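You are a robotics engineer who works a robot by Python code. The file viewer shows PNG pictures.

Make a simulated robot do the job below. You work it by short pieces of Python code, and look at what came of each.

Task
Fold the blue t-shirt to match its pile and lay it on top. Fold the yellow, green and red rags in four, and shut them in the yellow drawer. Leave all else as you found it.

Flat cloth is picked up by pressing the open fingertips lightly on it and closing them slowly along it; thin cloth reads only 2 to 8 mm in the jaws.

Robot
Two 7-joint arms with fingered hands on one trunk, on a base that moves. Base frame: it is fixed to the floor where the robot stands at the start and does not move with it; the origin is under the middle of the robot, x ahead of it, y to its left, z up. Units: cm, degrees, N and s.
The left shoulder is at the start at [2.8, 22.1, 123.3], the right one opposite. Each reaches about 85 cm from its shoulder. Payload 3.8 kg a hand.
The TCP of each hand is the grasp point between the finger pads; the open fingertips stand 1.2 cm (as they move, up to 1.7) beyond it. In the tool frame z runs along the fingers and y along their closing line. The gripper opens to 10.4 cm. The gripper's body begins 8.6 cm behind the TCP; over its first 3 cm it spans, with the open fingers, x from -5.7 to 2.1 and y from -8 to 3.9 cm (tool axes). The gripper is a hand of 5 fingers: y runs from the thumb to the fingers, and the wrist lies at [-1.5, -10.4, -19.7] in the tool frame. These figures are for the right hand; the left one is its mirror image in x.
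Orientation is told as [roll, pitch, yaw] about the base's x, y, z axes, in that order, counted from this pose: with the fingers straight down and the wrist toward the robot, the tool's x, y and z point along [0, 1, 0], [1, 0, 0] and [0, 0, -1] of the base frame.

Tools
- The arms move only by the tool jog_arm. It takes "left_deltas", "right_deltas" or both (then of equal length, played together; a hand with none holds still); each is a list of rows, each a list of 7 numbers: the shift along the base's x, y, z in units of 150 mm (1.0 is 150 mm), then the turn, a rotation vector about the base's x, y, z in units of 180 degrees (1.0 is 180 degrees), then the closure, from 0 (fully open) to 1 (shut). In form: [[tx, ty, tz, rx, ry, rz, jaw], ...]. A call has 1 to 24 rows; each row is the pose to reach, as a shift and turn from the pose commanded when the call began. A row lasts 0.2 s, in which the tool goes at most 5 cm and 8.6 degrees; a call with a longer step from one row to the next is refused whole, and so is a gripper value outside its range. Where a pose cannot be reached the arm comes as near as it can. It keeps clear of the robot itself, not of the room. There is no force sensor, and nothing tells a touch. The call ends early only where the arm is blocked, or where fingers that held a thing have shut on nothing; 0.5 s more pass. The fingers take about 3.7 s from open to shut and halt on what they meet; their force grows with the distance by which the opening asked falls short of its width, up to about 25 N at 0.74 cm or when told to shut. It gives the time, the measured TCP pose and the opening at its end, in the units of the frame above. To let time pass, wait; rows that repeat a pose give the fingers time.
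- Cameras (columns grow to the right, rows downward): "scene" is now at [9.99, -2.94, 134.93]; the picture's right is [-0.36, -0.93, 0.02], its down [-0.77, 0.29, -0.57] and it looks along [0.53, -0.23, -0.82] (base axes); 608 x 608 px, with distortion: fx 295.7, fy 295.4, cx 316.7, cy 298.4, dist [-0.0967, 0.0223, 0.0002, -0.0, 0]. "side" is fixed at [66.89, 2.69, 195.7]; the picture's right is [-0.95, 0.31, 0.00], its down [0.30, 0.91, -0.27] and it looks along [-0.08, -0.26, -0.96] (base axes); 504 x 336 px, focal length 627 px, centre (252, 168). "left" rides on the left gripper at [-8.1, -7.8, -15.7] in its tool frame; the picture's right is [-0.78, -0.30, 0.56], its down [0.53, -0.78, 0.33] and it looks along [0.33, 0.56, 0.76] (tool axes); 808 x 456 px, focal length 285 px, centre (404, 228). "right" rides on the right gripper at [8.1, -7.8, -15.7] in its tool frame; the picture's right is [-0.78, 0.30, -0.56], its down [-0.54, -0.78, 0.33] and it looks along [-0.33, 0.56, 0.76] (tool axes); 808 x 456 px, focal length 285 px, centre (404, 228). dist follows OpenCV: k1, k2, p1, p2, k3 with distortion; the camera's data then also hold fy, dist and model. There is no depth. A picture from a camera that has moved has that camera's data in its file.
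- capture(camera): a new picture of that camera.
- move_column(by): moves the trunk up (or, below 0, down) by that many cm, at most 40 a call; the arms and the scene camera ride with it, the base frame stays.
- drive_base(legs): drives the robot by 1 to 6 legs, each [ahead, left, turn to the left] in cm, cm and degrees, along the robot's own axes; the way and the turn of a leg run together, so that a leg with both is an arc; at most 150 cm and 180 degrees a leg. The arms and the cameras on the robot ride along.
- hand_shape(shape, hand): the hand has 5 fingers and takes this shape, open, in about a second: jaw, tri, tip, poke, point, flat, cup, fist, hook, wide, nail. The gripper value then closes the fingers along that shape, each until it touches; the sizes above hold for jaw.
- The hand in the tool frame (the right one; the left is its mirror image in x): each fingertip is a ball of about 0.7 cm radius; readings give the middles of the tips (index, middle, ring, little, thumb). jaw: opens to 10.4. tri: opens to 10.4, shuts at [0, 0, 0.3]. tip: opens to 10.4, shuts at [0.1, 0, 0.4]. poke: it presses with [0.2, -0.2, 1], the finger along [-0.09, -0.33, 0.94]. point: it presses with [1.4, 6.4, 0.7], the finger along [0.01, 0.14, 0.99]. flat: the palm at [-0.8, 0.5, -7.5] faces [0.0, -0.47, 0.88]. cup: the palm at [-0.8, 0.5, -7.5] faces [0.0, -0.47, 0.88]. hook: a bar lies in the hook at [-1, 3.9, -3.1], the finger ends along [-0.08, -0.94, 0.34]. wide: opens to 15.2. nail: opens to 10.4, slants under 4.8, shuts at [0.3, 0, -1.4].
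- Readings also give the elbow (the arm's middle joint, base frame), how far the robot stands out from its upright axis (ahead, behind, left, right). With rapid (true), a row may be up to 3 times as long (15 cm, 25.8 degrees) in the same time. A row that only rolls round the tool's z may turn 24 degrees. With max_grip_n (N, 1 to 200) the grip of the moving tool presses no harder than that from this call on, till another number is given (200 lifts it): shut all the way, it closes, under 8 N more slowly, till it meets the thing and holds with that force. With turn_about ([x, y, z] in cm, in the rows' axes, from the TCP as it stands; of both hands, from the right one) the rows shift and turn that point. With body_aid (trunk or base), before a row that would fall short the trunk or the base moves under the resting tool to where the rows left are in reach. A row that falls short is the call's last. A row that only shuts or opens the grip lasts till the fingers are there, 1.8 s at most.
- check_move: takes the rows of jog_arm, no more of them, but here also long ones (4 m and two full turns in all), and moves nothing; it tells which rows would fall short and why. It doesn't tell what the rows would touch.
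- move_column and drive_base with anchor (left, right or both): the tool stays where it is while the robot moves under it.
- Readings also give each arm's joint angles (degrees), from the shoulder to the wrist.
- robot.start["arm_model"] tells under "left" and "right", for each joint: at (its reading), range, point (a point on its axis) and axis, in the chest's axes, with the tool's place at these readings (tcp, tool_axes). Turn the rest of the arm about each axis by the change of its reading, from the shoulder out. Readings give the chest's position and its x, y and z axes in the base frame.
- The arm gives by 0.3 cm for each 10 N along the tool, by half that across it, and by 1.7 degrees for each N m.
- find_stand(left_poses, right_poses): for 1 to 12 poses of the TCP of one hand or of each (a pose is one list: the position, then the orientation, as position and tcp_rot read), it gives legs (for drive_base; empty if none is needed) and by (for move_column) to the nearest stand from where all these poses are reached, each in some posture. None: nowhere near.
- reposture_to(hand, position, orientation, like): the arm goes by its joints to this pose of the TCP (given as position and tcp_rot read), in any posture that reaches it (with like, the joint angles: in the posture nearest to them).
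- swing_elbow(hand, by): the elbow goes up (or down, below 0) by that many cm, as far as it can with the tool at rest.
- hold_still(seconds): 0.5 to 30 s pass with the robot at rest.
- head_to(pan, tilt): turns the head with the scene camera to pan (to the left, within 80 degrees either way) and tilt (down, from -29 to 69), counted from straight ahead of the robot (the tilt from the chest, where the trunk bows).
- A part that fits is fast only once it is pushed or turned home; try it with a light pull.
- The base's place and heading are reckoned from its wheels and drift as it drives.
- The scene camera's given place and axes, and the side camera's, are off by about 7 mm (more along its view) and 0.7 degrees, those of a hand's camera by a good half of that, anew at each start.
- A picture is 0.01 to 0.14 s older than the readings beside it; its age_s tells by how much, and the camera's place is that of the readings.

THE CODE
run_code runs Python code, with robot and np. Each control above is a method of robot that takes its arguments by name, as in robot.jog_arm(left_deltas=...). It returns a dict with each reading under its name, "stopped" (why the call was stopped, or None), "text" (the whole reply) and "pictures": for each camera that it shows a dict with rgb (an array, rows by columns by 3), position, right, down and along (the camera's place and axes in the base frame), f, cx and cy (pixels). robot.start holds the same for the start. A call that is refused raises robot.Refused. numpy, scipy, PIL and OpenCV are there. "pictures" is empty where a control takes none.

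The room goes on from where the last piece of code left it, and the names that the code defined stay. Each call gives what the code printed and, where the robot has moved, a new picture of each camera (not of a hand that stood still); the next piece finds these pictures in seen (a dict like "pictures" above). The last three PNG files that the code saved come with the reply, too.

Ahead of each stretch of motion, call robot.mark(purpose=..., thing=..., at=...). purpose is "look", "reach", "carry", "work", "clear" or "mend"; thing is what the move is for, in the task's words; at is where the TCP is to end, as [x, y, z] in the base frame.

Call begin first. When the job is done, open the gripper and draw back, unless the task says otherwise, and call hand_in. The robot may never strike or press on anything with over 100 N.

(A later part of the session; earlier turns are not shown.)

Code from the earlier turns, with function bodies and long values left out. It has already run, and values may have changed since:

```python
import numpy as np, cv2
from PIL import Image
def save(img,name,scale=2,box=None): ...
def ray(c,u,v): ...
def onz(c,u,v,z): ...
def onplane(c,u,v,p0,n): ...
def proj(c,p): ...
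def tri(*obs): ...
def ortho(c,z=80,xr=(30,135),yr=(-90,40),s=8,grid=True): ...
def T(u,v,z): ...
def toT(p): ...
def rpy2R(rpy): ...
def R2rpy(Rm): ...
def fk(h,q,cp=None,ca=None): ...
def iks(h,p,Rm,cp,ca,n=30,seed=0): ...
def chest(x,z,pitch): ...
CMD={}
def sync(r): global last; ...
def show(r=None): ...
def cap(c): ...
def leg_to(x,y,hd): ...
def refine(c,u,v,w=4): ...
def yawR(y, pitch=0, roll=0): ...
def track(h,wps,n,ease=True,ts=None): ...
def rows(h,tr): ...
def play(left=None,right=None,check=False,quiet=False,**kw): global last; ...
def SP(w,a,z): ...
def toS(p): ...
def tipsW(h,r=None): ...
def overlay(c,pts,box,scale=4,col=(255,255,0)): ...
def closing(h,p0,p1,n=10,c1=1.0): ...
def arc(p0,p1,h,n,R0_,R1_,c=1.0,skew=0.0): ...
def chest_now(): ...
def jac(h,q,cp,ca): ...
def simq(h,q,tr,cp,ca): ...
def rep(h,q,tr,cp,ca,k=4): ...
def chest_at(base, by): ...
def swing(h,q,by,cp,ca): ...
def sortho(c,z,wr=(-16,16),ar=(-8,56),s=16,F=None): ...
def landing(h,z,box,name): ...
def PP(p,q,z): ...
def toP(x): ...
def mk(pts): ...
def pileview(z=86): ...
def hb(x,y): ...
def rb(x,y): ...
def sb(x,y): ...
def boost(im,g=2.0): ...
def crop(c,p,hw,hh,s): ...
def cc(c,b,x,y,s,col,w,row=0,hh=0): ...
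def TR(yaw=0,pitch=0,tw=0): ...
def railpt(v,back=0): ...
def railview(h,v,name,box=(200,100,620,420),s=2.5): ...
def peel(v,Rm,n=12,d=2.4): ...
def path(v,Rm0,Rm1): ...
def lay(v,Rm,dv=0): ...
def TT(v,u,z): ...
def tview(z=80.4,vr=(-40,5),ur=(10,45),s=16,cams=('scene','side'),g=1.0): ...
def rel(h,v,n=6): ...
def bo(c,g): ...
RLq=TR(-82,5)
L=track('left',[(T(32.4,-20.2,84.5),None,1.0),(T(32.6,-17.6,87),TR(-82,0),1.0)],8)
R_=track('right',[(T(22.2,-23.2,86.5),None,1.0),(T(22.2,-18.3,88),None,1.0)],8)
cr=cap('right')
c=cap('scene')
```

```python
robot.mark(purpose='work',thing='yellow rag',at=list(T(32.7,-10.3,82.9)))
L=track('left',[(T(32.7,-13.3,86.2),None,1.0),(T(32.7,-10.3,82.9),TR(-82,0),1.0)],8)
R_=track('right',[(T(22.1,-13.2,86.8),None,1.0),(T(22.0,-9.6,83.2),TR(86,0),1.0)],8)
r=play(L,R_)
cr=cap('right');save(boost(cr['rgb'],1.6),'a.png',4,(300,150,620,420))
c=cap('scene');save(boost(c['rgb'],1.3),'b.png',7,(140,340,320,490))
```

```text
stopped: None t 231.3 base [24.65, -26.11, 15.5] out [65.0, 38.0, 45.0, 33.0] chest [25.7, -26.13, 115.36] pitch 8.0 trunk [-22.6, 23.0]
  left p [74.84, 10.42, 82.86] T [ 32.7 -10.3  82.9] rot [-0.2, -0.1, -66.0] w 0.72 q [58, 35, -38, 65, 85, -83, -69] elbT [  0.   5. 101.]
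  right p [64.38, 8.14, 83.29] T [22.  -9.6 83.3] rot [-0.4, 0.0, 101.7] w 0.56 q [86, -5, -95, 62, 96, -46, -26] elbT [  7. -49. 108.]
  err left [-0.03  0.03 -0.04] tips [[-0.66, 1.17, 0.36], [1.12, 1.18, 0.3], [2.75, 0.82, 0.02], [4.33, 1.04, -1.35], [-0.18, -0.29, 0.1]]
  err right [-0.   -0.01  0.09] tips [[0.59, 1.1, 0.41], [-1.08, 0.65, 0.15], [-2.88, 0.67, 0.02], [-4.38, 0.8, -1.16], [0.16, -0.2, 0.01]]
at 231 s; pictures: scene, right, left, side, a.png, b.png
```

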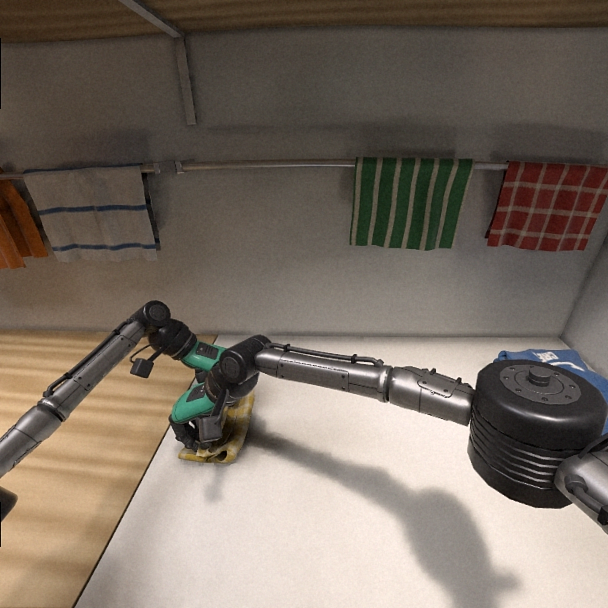

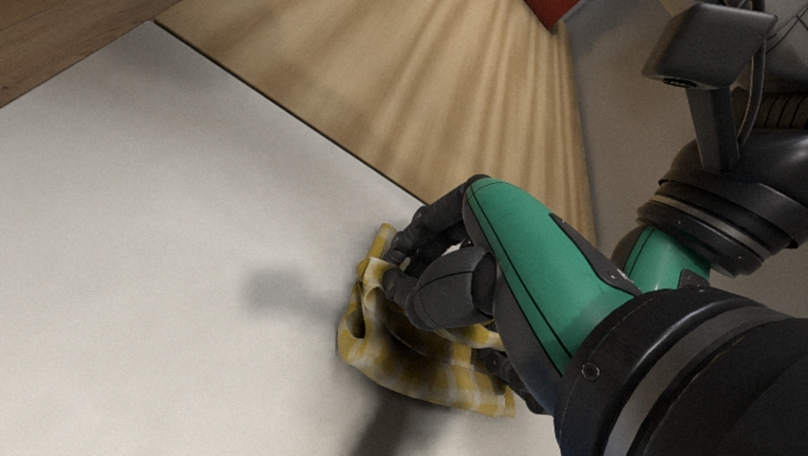

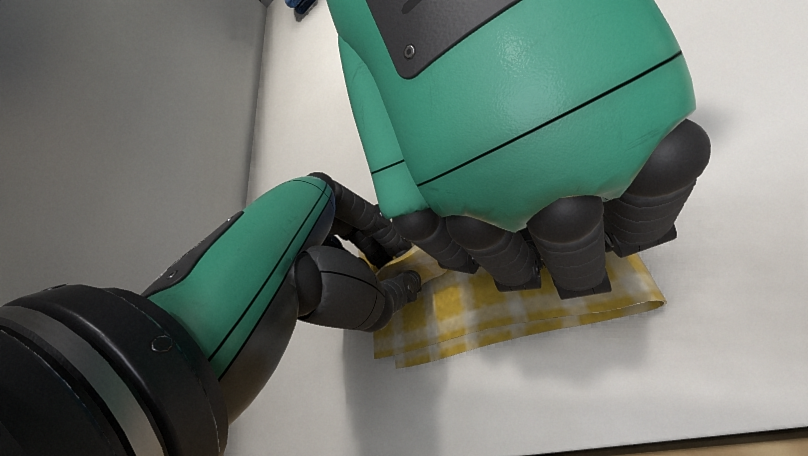

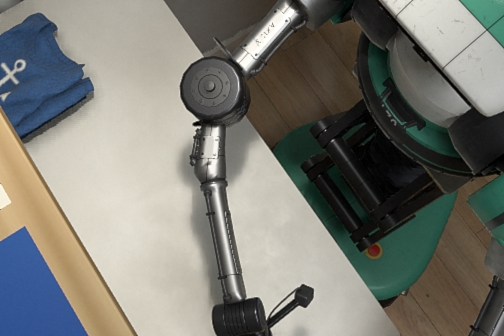

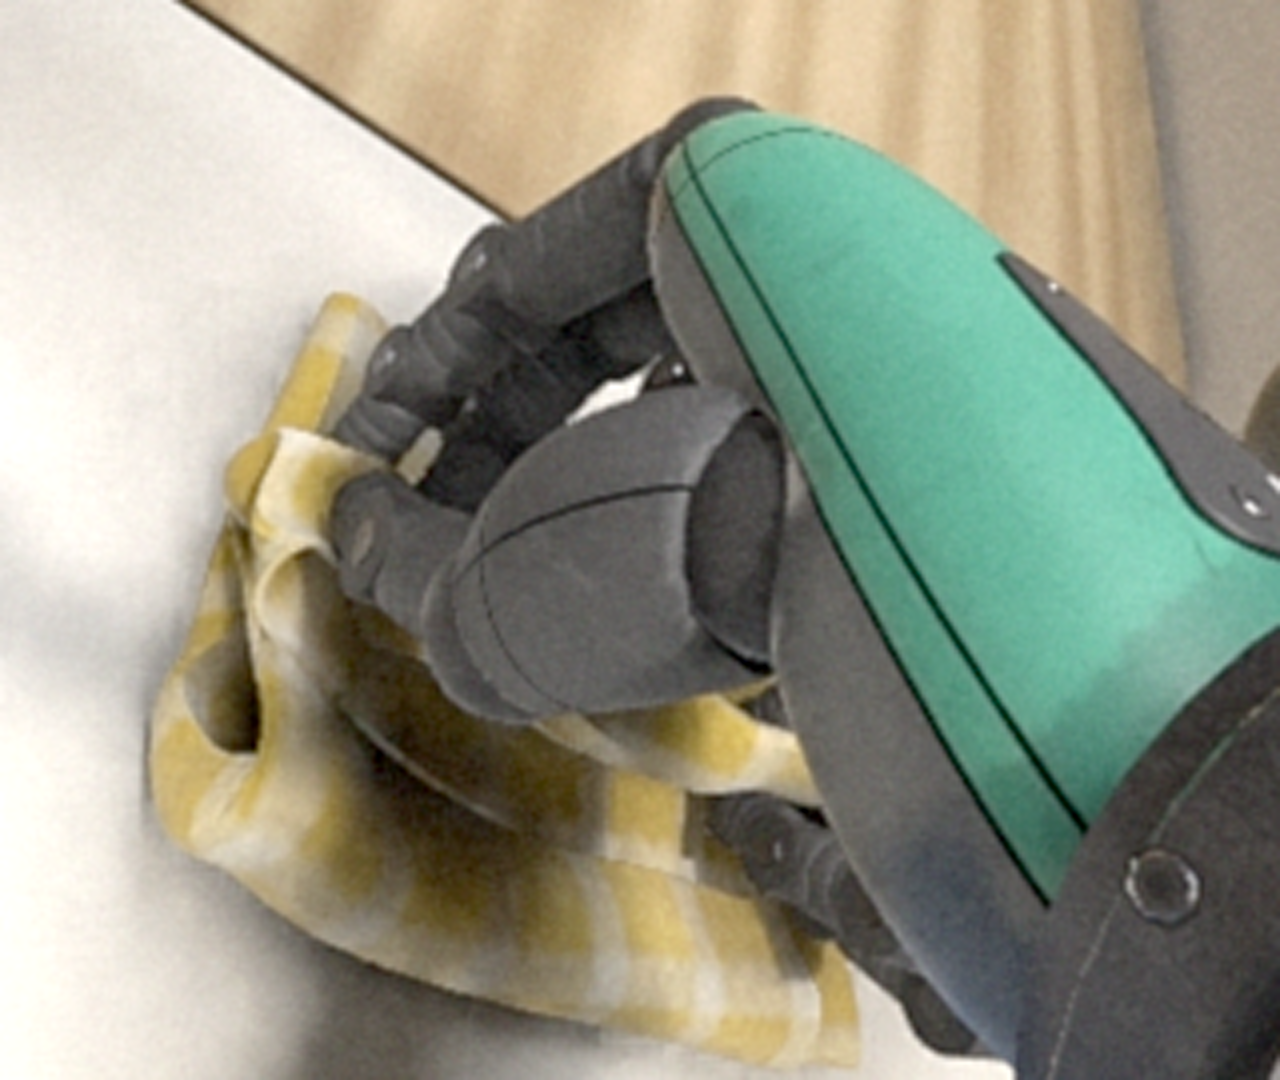

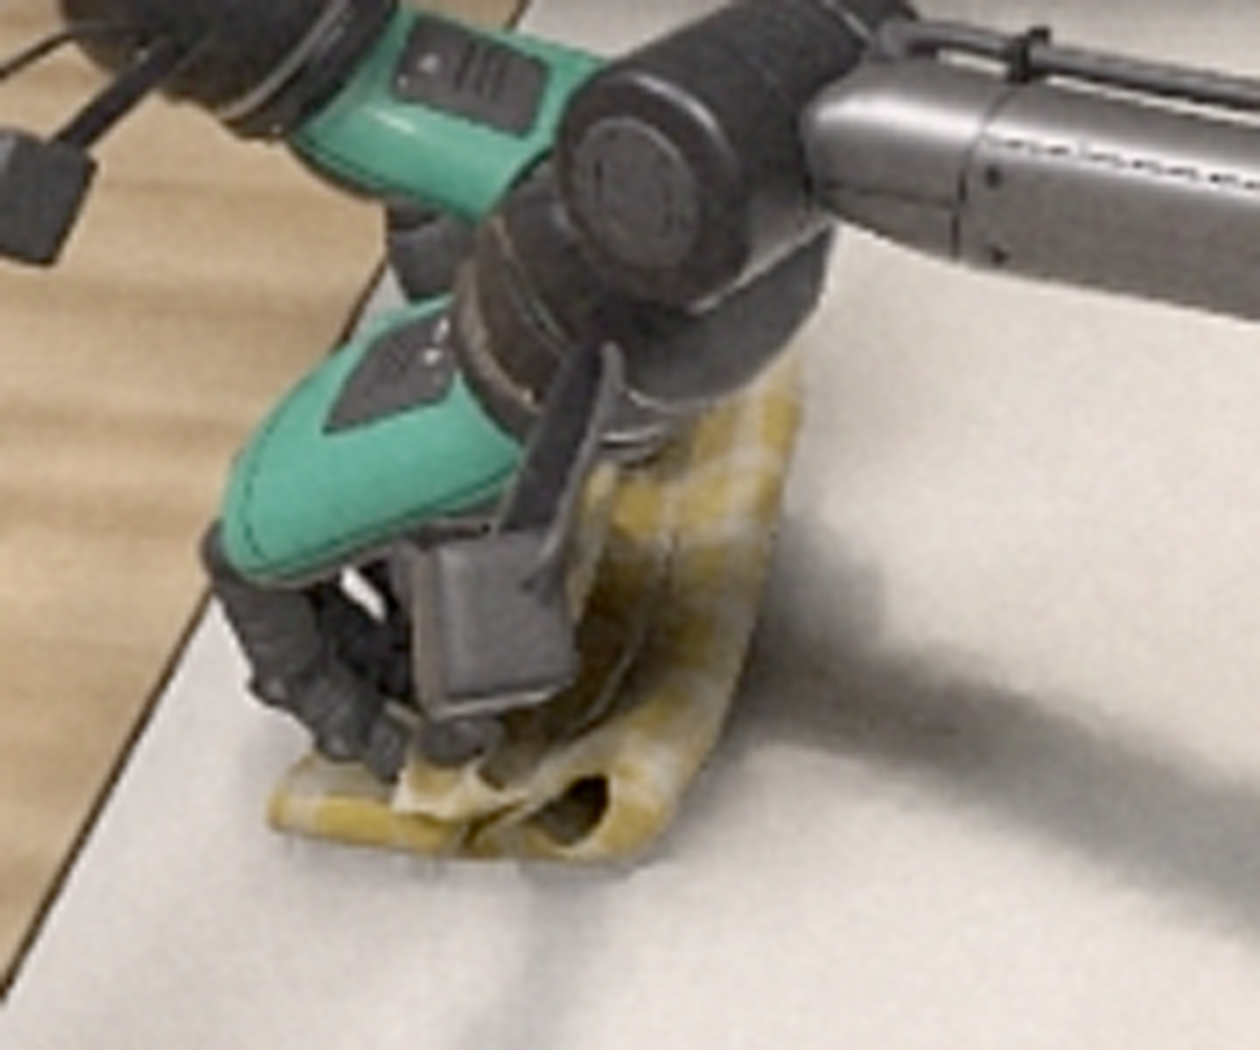

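```python
cr=cap('right'); cl=cap('left'); c=cap('scene')
A=sortho(bo(cr,2.0),81.2,(15,42),(-24,0),26,T); B=sortho(bo(c,1.4),81.2,(15,42),(-24,0),26,T); C=sortho(bo(cl,1.6),80.5,(15,42),(-24,0),26,T)
Image.fromarray(np.hstack([A,B,C])).save('a.png')
save(boost(cl['rgb'],1.8),'b.png',5,(340,200,680,390))
```

```text
at 231 s; pictures: a.png, b.png
```

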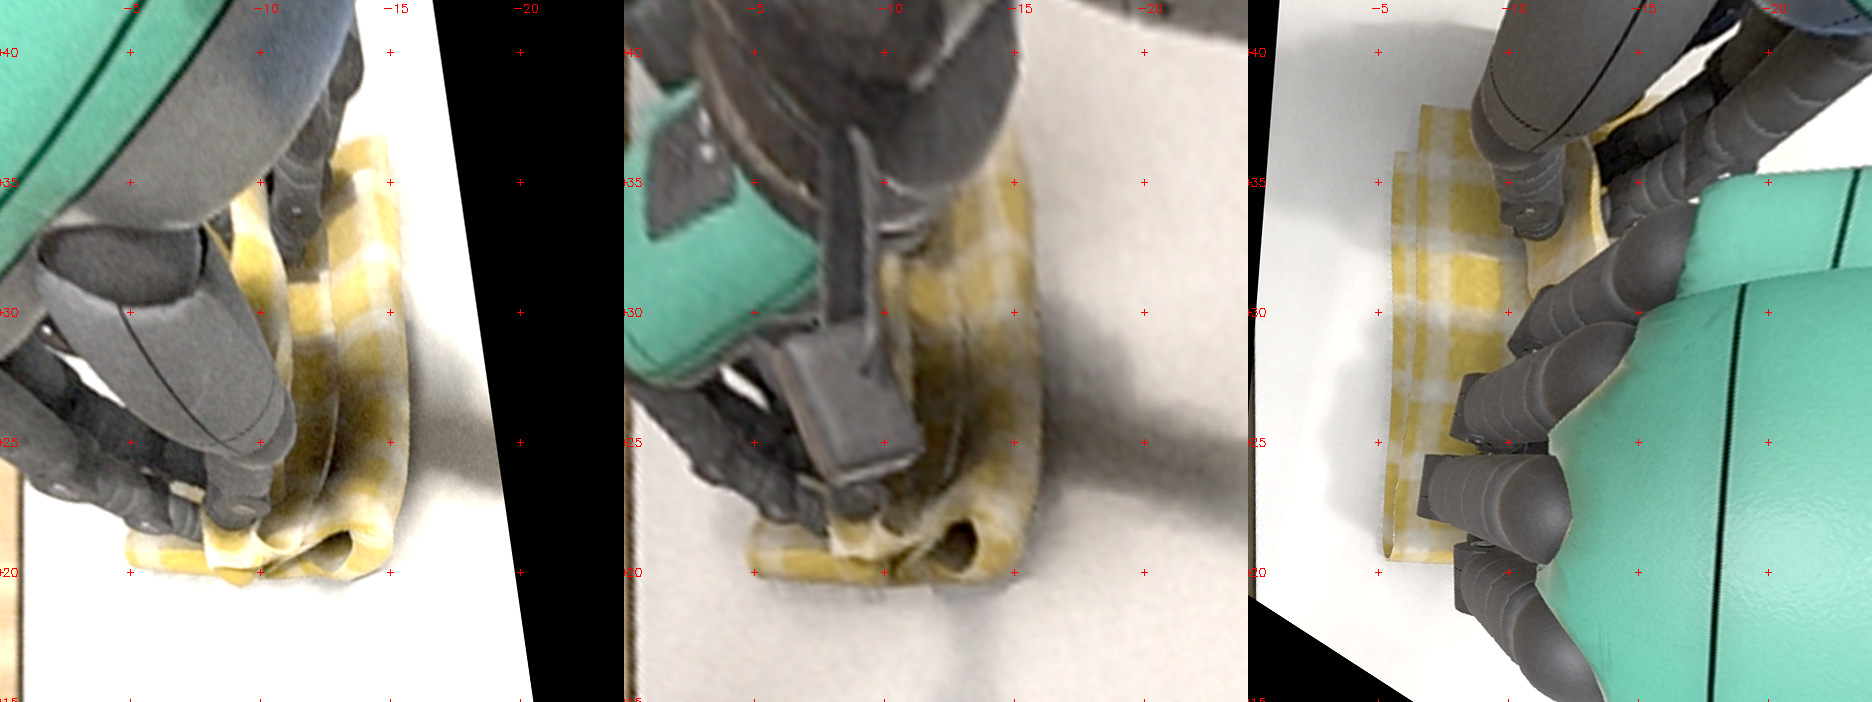

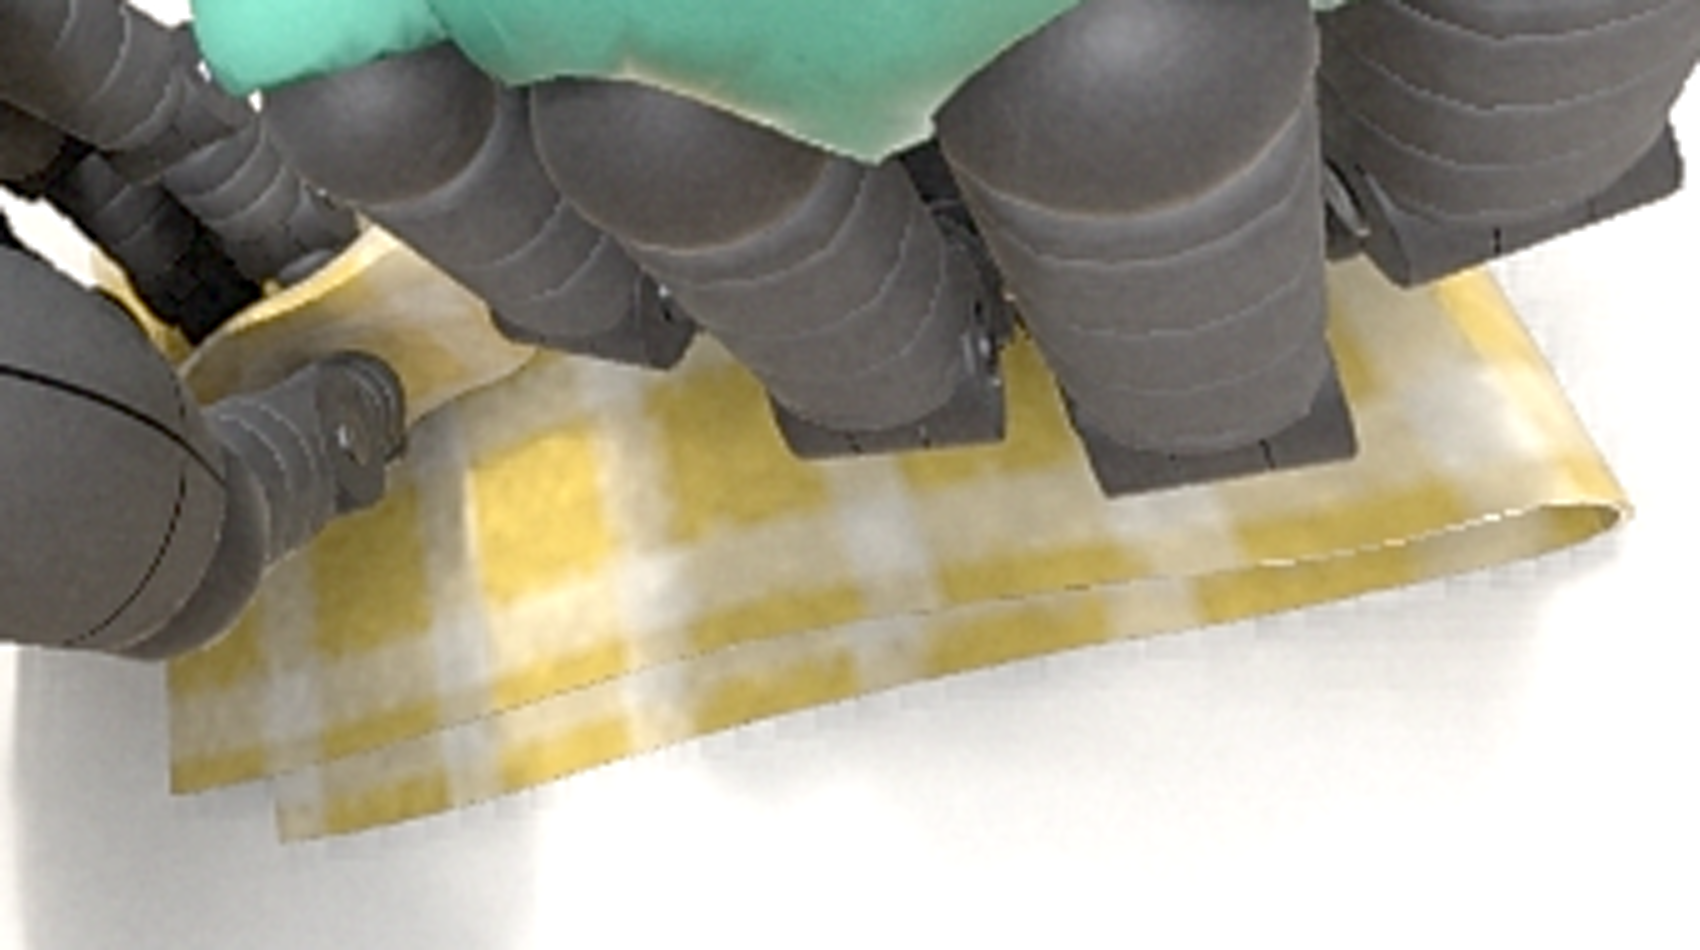

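```python
robot.mark(purpose='work',thing='yellow rag',at=list(T(32.7,-3.0,82.2)))
def relbrush(h,u,v0,v1,z0_,z1,c1=0.72,n1=6,n2=9):
    p0,Rm,c0=CMD[h]
    tr=[(p0*(1-s)+T(u,v0,z0_)*s,Rm,1-(1-c1)*s) for s in np.arange(1,n1+1)/n1]
    tr+=[(T(u,v0,z0_)*(1-s)+T(u,v1,z1)*s,Rm,c1) for s in np.arange(1,n2+1)/n2]
    return tr
L=relbrush('left',32.7,-10.3,-3.0,82.3,82.15); R_=relbrush('right',22.0,-9.8,-2.6,82.5,82.3)
play(L,R_,check=True)
r=play(L,R_)
cr=cap('right');save(boost(cr['rgb'],1.8),'a.png',4,(280,180,600,456))
c=cap('scene');save(boost(c['rgb'],1.3),'b.png',7,(120,340,300,490))
```

```text
every row is in reach
left fingertips at the last pose, as now bent (base frame): [[72.8, 16.0, 81.7], [74.4, 16.8, 81.8], [75.8, 17.8, 82.1], [77.2, 18.3, 83.4], [72.6, 17.6, 82.0]]
right fingertips at the last pose, as now bent (base frame): [[61.7, 15.9, 81.9], [63.4, 15.8, 82.1], [65.1, 16.1, 82.3], [66.5, 16.6, 83.5], [62.3, 14.7, 82.3]]
stopped: None t 234.9 base [24.65, -26.11, 15.5] out [65.0, 38.0, 46.0, 33.0] chest [25.71, -26.12, 115.39] pitch 8.0 trunk [-22.6, 23.0]
  left p [72.84, 17.46, 82.14] T [32.7 -2.9 82.1] rot [-0.1, -0.1, -66.0] w 2.76 q [60, 39, -38, 56, 88, -86, -79] elbT [ -0.   7. 102.]
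  right p [62.47, 14.64, 82.37] T [21.9 -2.8 82.4] rot [0.1, 0.0, 101.7] w 2.8 q [82, -24, -91, 35, 97, -49, -35] elbT [  4. -40. 108.]
  err left [-0.04  0.04 -0.01] tips [[-0.56, 2.23, 0.39], [1.05, 2.1, 0.36], [2.78, 2.19, 0.04], [4.33, 2.41, -1.33], [0.02, -2.27, 0.31]]
  err right [-0.01 -0.25  0.07] tips [[0.56, 2.13, 0.32], [-1.1, 2.14, 0.36], [-2.79, 2.22, 0.02], [-4.23, 2.45, -1.14], [-0.03, -2.18, 0.34]]
at 235 s; pictures: scene, right, left, side, a.png, b.png
```

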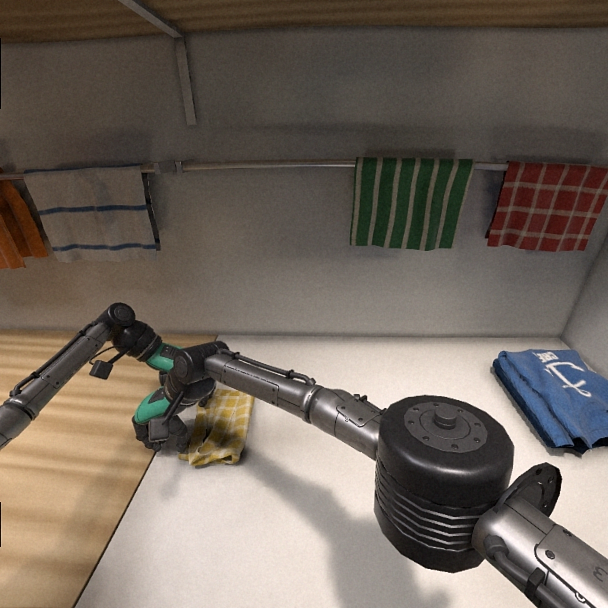

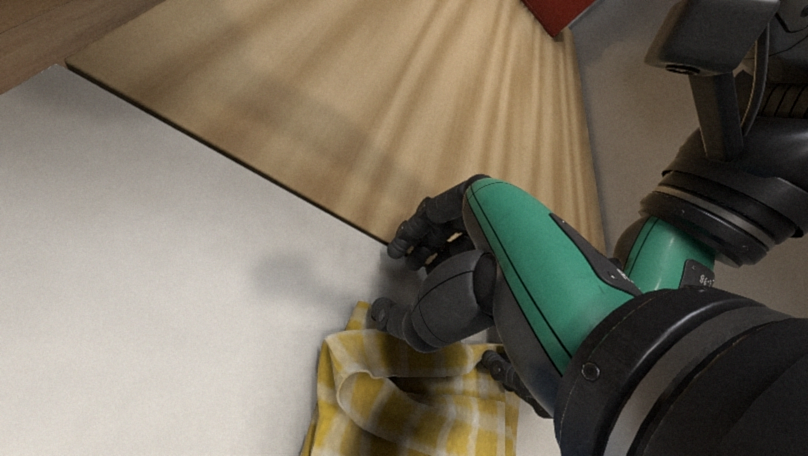

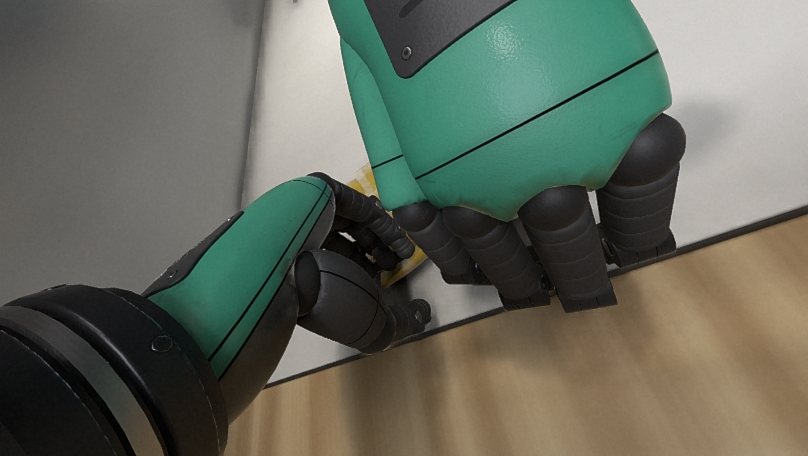

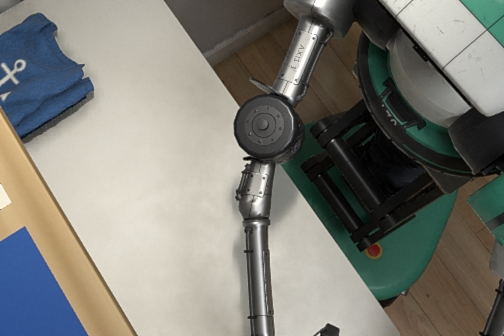

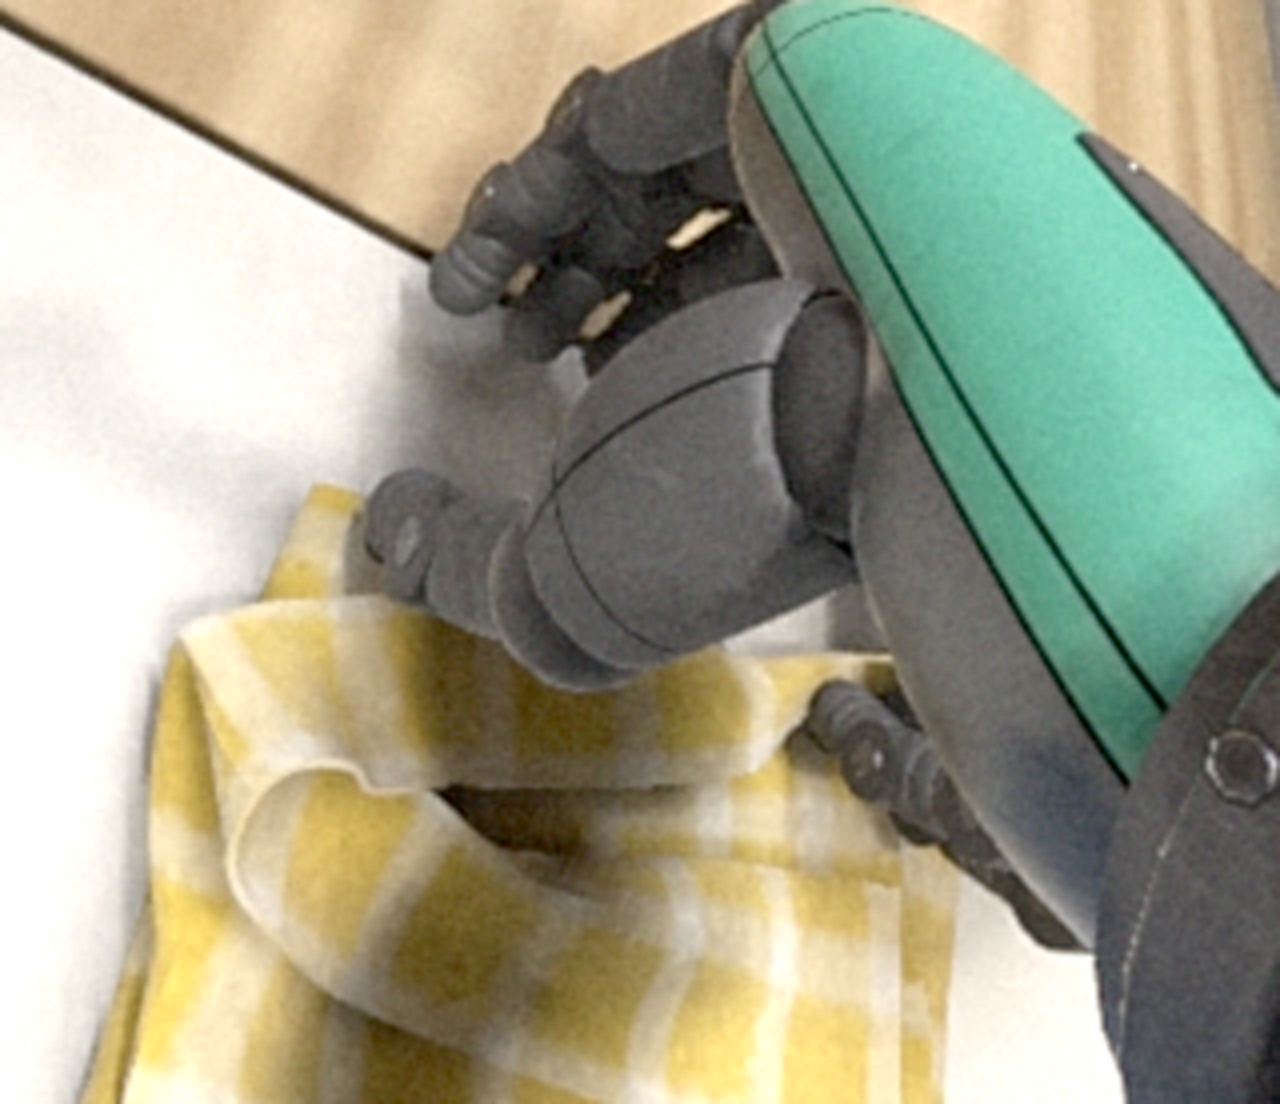

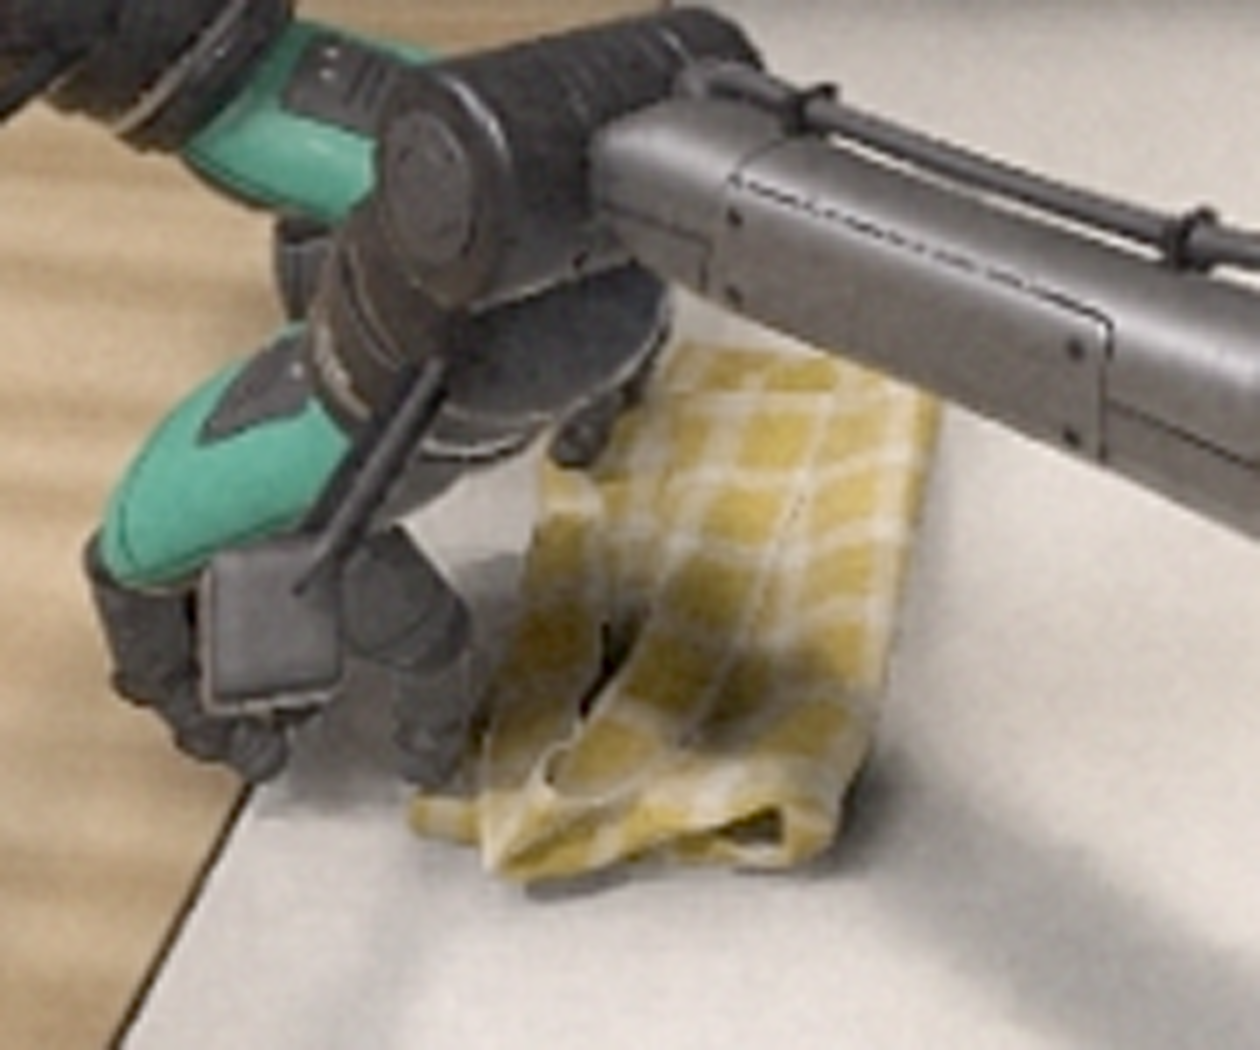

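```python
RLs=TR(-86,10); RRs=TR(88,10)
robot.mark(purpose='mend',thing='yellow rag',at=list(T(32.8,-10,85)))
L=track('left',[(T(32.7,-4,85.5),None,0.72),(T(32.8,-10,85),RLs,0.72)],9)
R_=track('right',[(T(22.2,-5.5,86),None,0.72),(T(23.2,-14.6,85),RRs,0.72)],9)
play(L,R_,check=True)
r=play(L,R_)
cr=cap('right'); cl=cap('left'); c=cap('scene')
A=sortho(bo(cr,1.8),81.0,(15,42),(-24,0),26,T); B=sortho(bo(c,1.4),81.0,(15,42),(-24,0),26,T); C=sortho(bo(cl,1.6),81.0,(15,42),(-24,0),26,T)
Image.fromarray(np.hstack([A,B,C])).save('a.png')
for h in ('left','right'): print(h,[toT(p).round(1).tolist() for p in tipsW(h)])
```

```text
every row is in reach
left fingertips at the last pose, as now bent (base frame): [[75.1, 8.5, 84.2], [76.7, 9.1, 84.2], [78.3, 9.6, 84.6], [79.8, 9.7, 85.8], [74.1, 12.9, 85.1]]
right fingertips at the last pose, as now bent (base frame): [[65.9, 5.2, 84.3], [67.5, 5.6, 84.3], [69.2, 6.2, 84.7], [70.5, 6.9, 85.8], [67.5, 1.3, 85.1]]
stopped: None t 237.5 base [24.65, -26.11, 15.5] out [65.0, 38.0, 44.0, 33.0] chest [25.7, -26.12, 115.42] pitch 8.0 trunk [-22.6, 23.0]
  left p [74.87, 10.69, 84.97] T [ 32.8 -10.   85. ] rot [-0.1, 9.9, -70.1] w 2.76 q [64, 34, -44, 65, 79, -89, -67] elbT [  2.   4. 103.]
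  right p [66.9, 3.36, 85.06] T [ 23.1 -14.9  85.1] rot [-0.3, 9.8, 103.5] w 2.8 q [89, -2, -93, 63, 95, -59, -26] elbT [  8. -50. 110.]
  err left [-0.01 -0.02 -0.03] tips [[-0.56, 2.23, 0.39], [1.05, 2.1, 0.36], [2.78, 2.19, 0.04], [4.33, 2.41, -1.33], [0.02, -2.27, 0.31]]
  err right [ 0.   -0.31  0.06] tips [[0.56, 2.13, 0.32], [-1.1, 2.14, 0.36], [-2.79, 2.22, 0.02], [-4.23, 2.45, -1.14], [-0.03, -2.18, 0.34]]
left [[32.4, -12.2, 84.2], [34.0, -11.9, 84.3], [35.7, -12.0, 84.5], [37.3, -12.3, 85.9], [32.6, -7.7, 85.1]]
right [[22.6, -12.8, 84.4], [24.3, -12.9, 84.3], [26.0, -12.8, 84.7], [27.4, -12.5, 85.8], [23.1, -17.1, 85.1]]
at 238 s; pictures: scene, right, left, side, a.png
```

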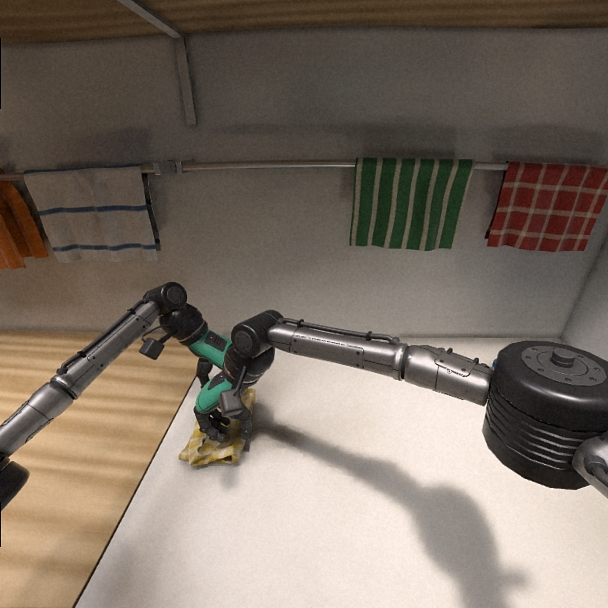

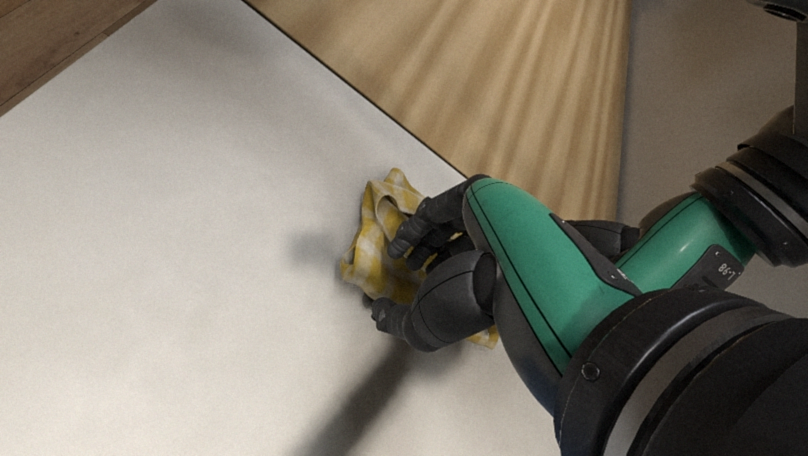

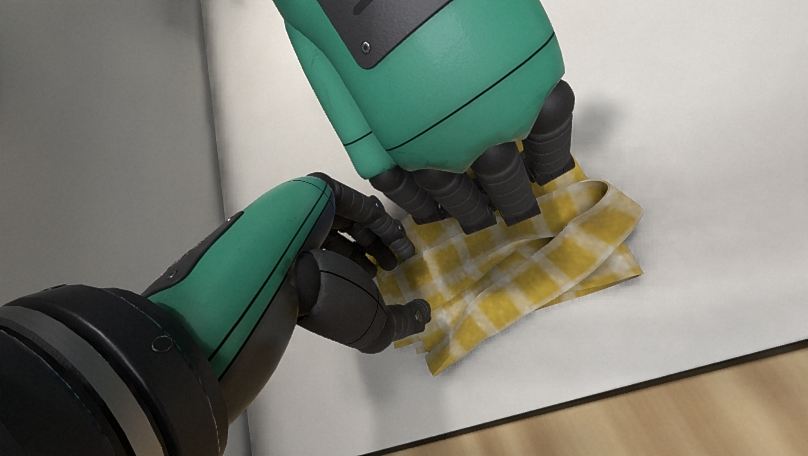

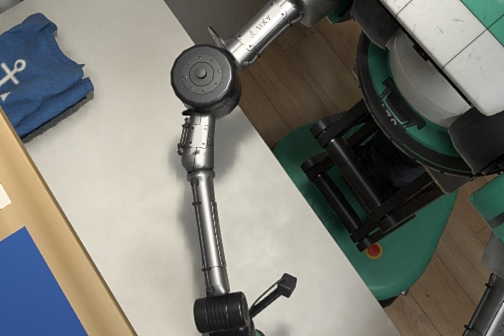

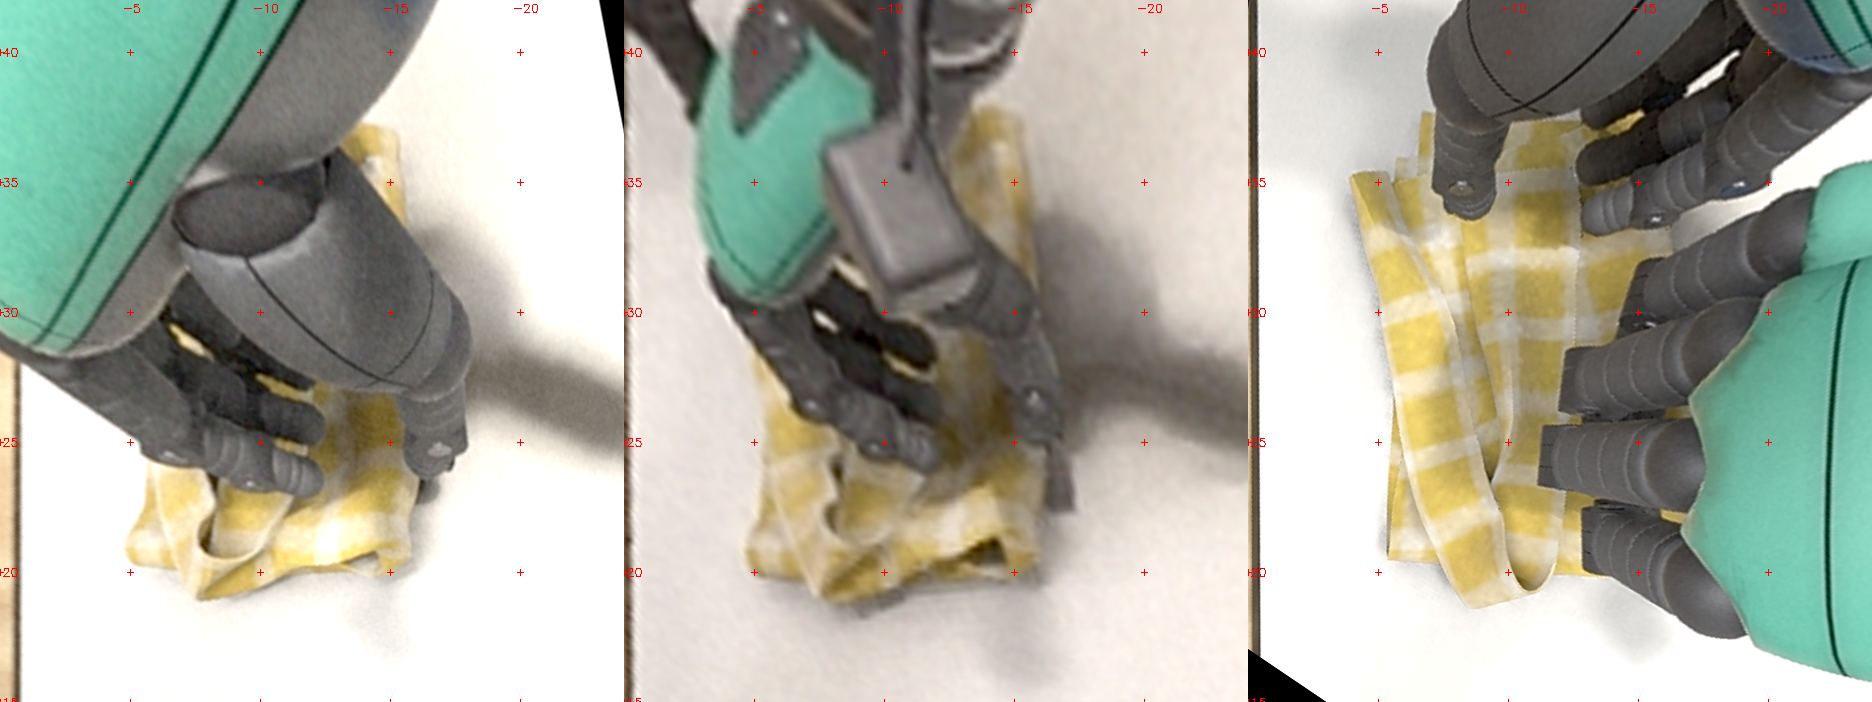

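```python
L=track('left',[(T(32.6,-9.6,82.0),RLs,0.72)],5)
R_=track('right',[(T(23.2,-13.8,81.85),RRs,0.72)],5)
play(L,R_,check=True)
r=play(L,R_)
for h in ('left','right'): print(h,[toT(p).round(2).tolist() for p in tipsW(h)])
cl=cap('left'); save(boost(cl['rgb'],1.5),'a.png',4,(340,140,700,420))
```

```text
every row is in reach
left fingertips at the last pose, as now bent (base frame): [[74.8, 8.9, 81.2], [76.4, 9.4, 81.2], [78.0, 10.0, 81.6], [79.5, 10.1, 82.8], [73.8, 13.2, 82.1]]
right fingertips at the last pose, as now bent (base frame): [[65.7, 6.0, 81.1], [67.3, 6.4, 81.1], [68.9, 7.0, 81.5], [70.3, 7.7, 82.7], [67.3, 2.0, 82.0]]
stopped: None t 239.2 base [24.65, -26.11, 15.5] out [64.0, 38.0, 44.0, 33.0] chest [25.67, -26.13, 115.44] pitch 8.0 trunk [-22.6, 23.0]
  left p [74.6, 10.98, 82.02] T [32.6 -9.7 82. ] rot [0.0, 9.8, -70.1] w 2.76 q [62, 34, -44, 64, 79, -86, -69] elbT [  1.   4. 102.]
  right p [66.69, 4.21, 81.91] T [ 23.1 -14.   81.9] rot [-0.2, 9.8, 103.5] w 2.8 q [86, -5, -94, 58, 93, -57, -28] elbT [  7. -49. 109.]
  err left [ 0.02 -0.06  0.02] tips [[-0.56, 2.23, 0.39], [1.04, 2.12, 0.32], [2.78, 2.19, 0.04], [4.33, 2.41, -1.33], [0.02, -2.27, 0.31]]
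  err right [ 0.01 -0.23  0.06] tips [[0.56, 2.13, 0.32], [-1.1, 2.14, 0.36], [-2.79, 2.22, 0.02], [-4.23, 2.45, -1.14], [-0.03, -2.18, 0.34]]
left [[32.19, -11.83, 81.26], [33.78, -11.62, 81.34], [35.53, -11.61, 81.61], [37.11, -11.95, 82.92], [32.46, -7.38, 82.1]]
right [[22.67, -11.96, 81.23], [24.33, -12.02, 81.19], [26.02, -11.95, 81.52], [27.47, -11.58, 82.63], [23.09, -16.23, 81.95]]
at 239 s; pictures: scene, right, left, side, a.png
```

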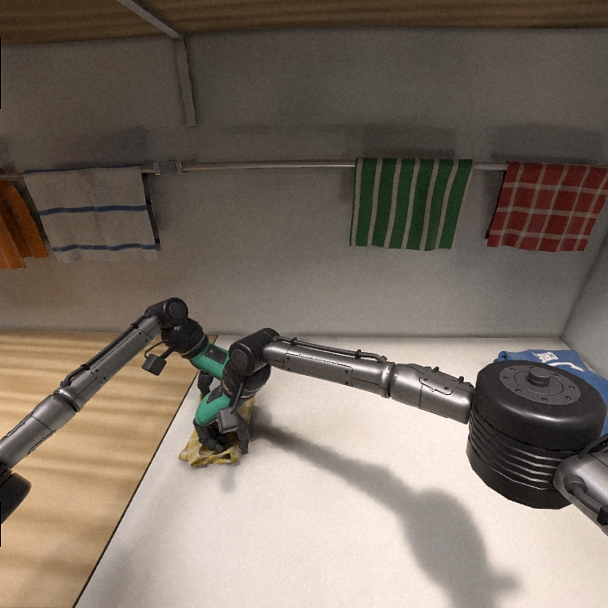

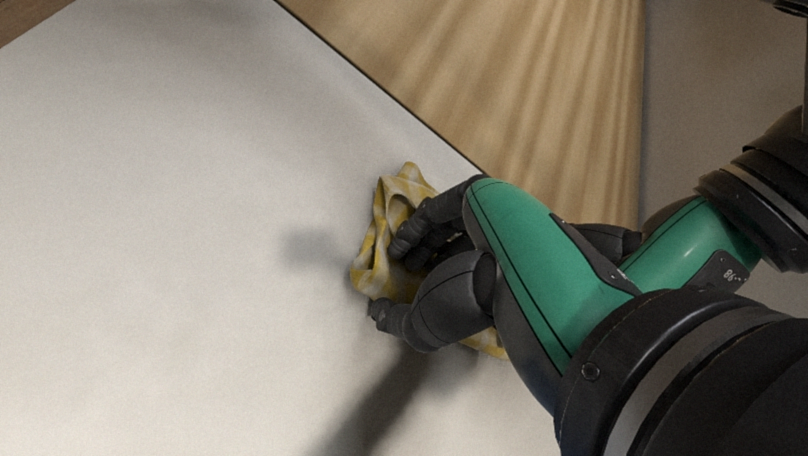

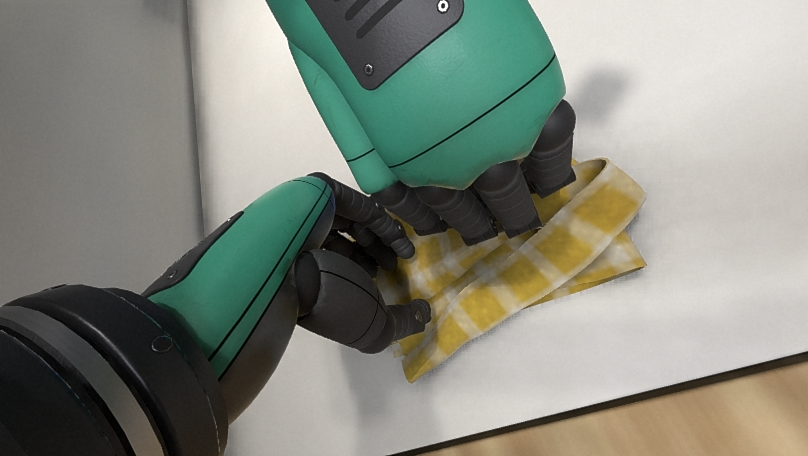

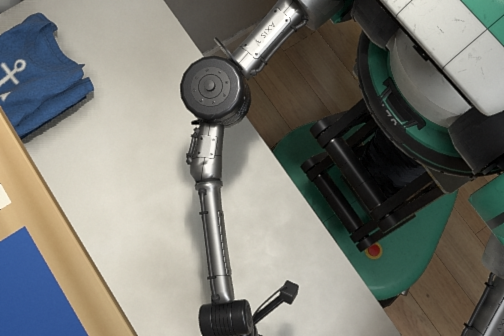

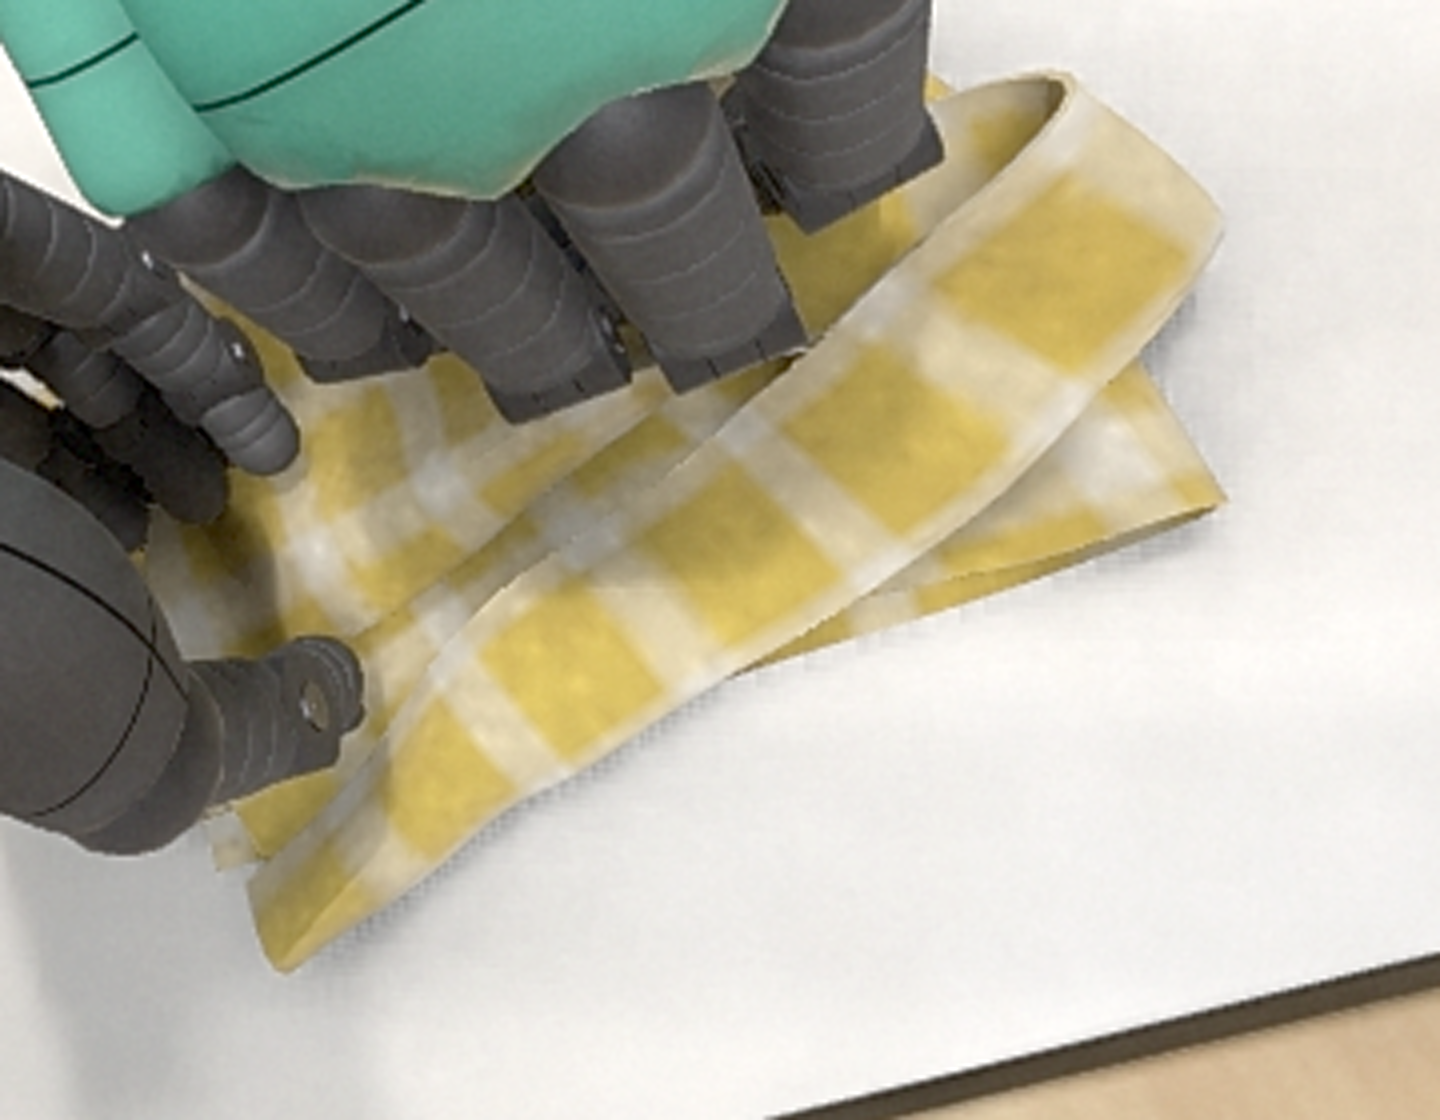

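```python
robot.mark(purpose='mend',thing='yellow rag',at=list(T(32.6,-2.5,81.8)))
L=track('left',[(T(32.6,-9.4,81.85),None,0.72),(T(32.6,-6.0,81.85),None,0.72)],7,ease=False)
R_=track('right',[(T(23.1,-13.6,81.7),None,0.72),(T(22.9,-10.2,81.7),None,0.72)],7,ease=False)
r=play(L,R_)
cl=cap('left'); save(boost(cl['rgb'],1.5),'a.png',4,(340,120,700,400))
```

```text
stopped: None t 241.7 base [24.65, -26.11, 15.5] out [64.0, 38.0, 45.0, 33.0] chest [25.65, -26.15, 115.43] pitch 7.9 trunk [-22.6, 23.0]
  left p [73.58, 14.44, 81.94] T [32.6 -6.1 81.9] rot [0.1, 9.7, -70.1] w 2.84 q [62, 36, -43, 61, 80, -87, -74] elbT [  1.   5. 102.]
  right p [65.48, 7.55, 81.71] T [ 22.9 -10.5  81.7] rot [-0.2, 9.8, 103.5] w 2.98 q [84, -14, -93, 48, 93, -57, -31] elbT [  6. -45. 108.]
  err left [-0.02 -0.06  0.09] tips [[-0.53, 2.15, 0.4], [1.04, 2.12, 0.32], [2.78, 2.19, 0.04], [4.33, 2.41, -1.33], [0.02, -2.27, 0.31]]
  err right [ 0.07 -0.27  0.01] tips [[0.63, 2.27, 0.43], [-1.1, 2.14, 0.36], [-2.79, 2.22, 0.02], [-4.23, 2.45, -1.14], [0.03, -2.29, 0.31]]
at 242 s; pictures: scene, right, left, side, a.png
```

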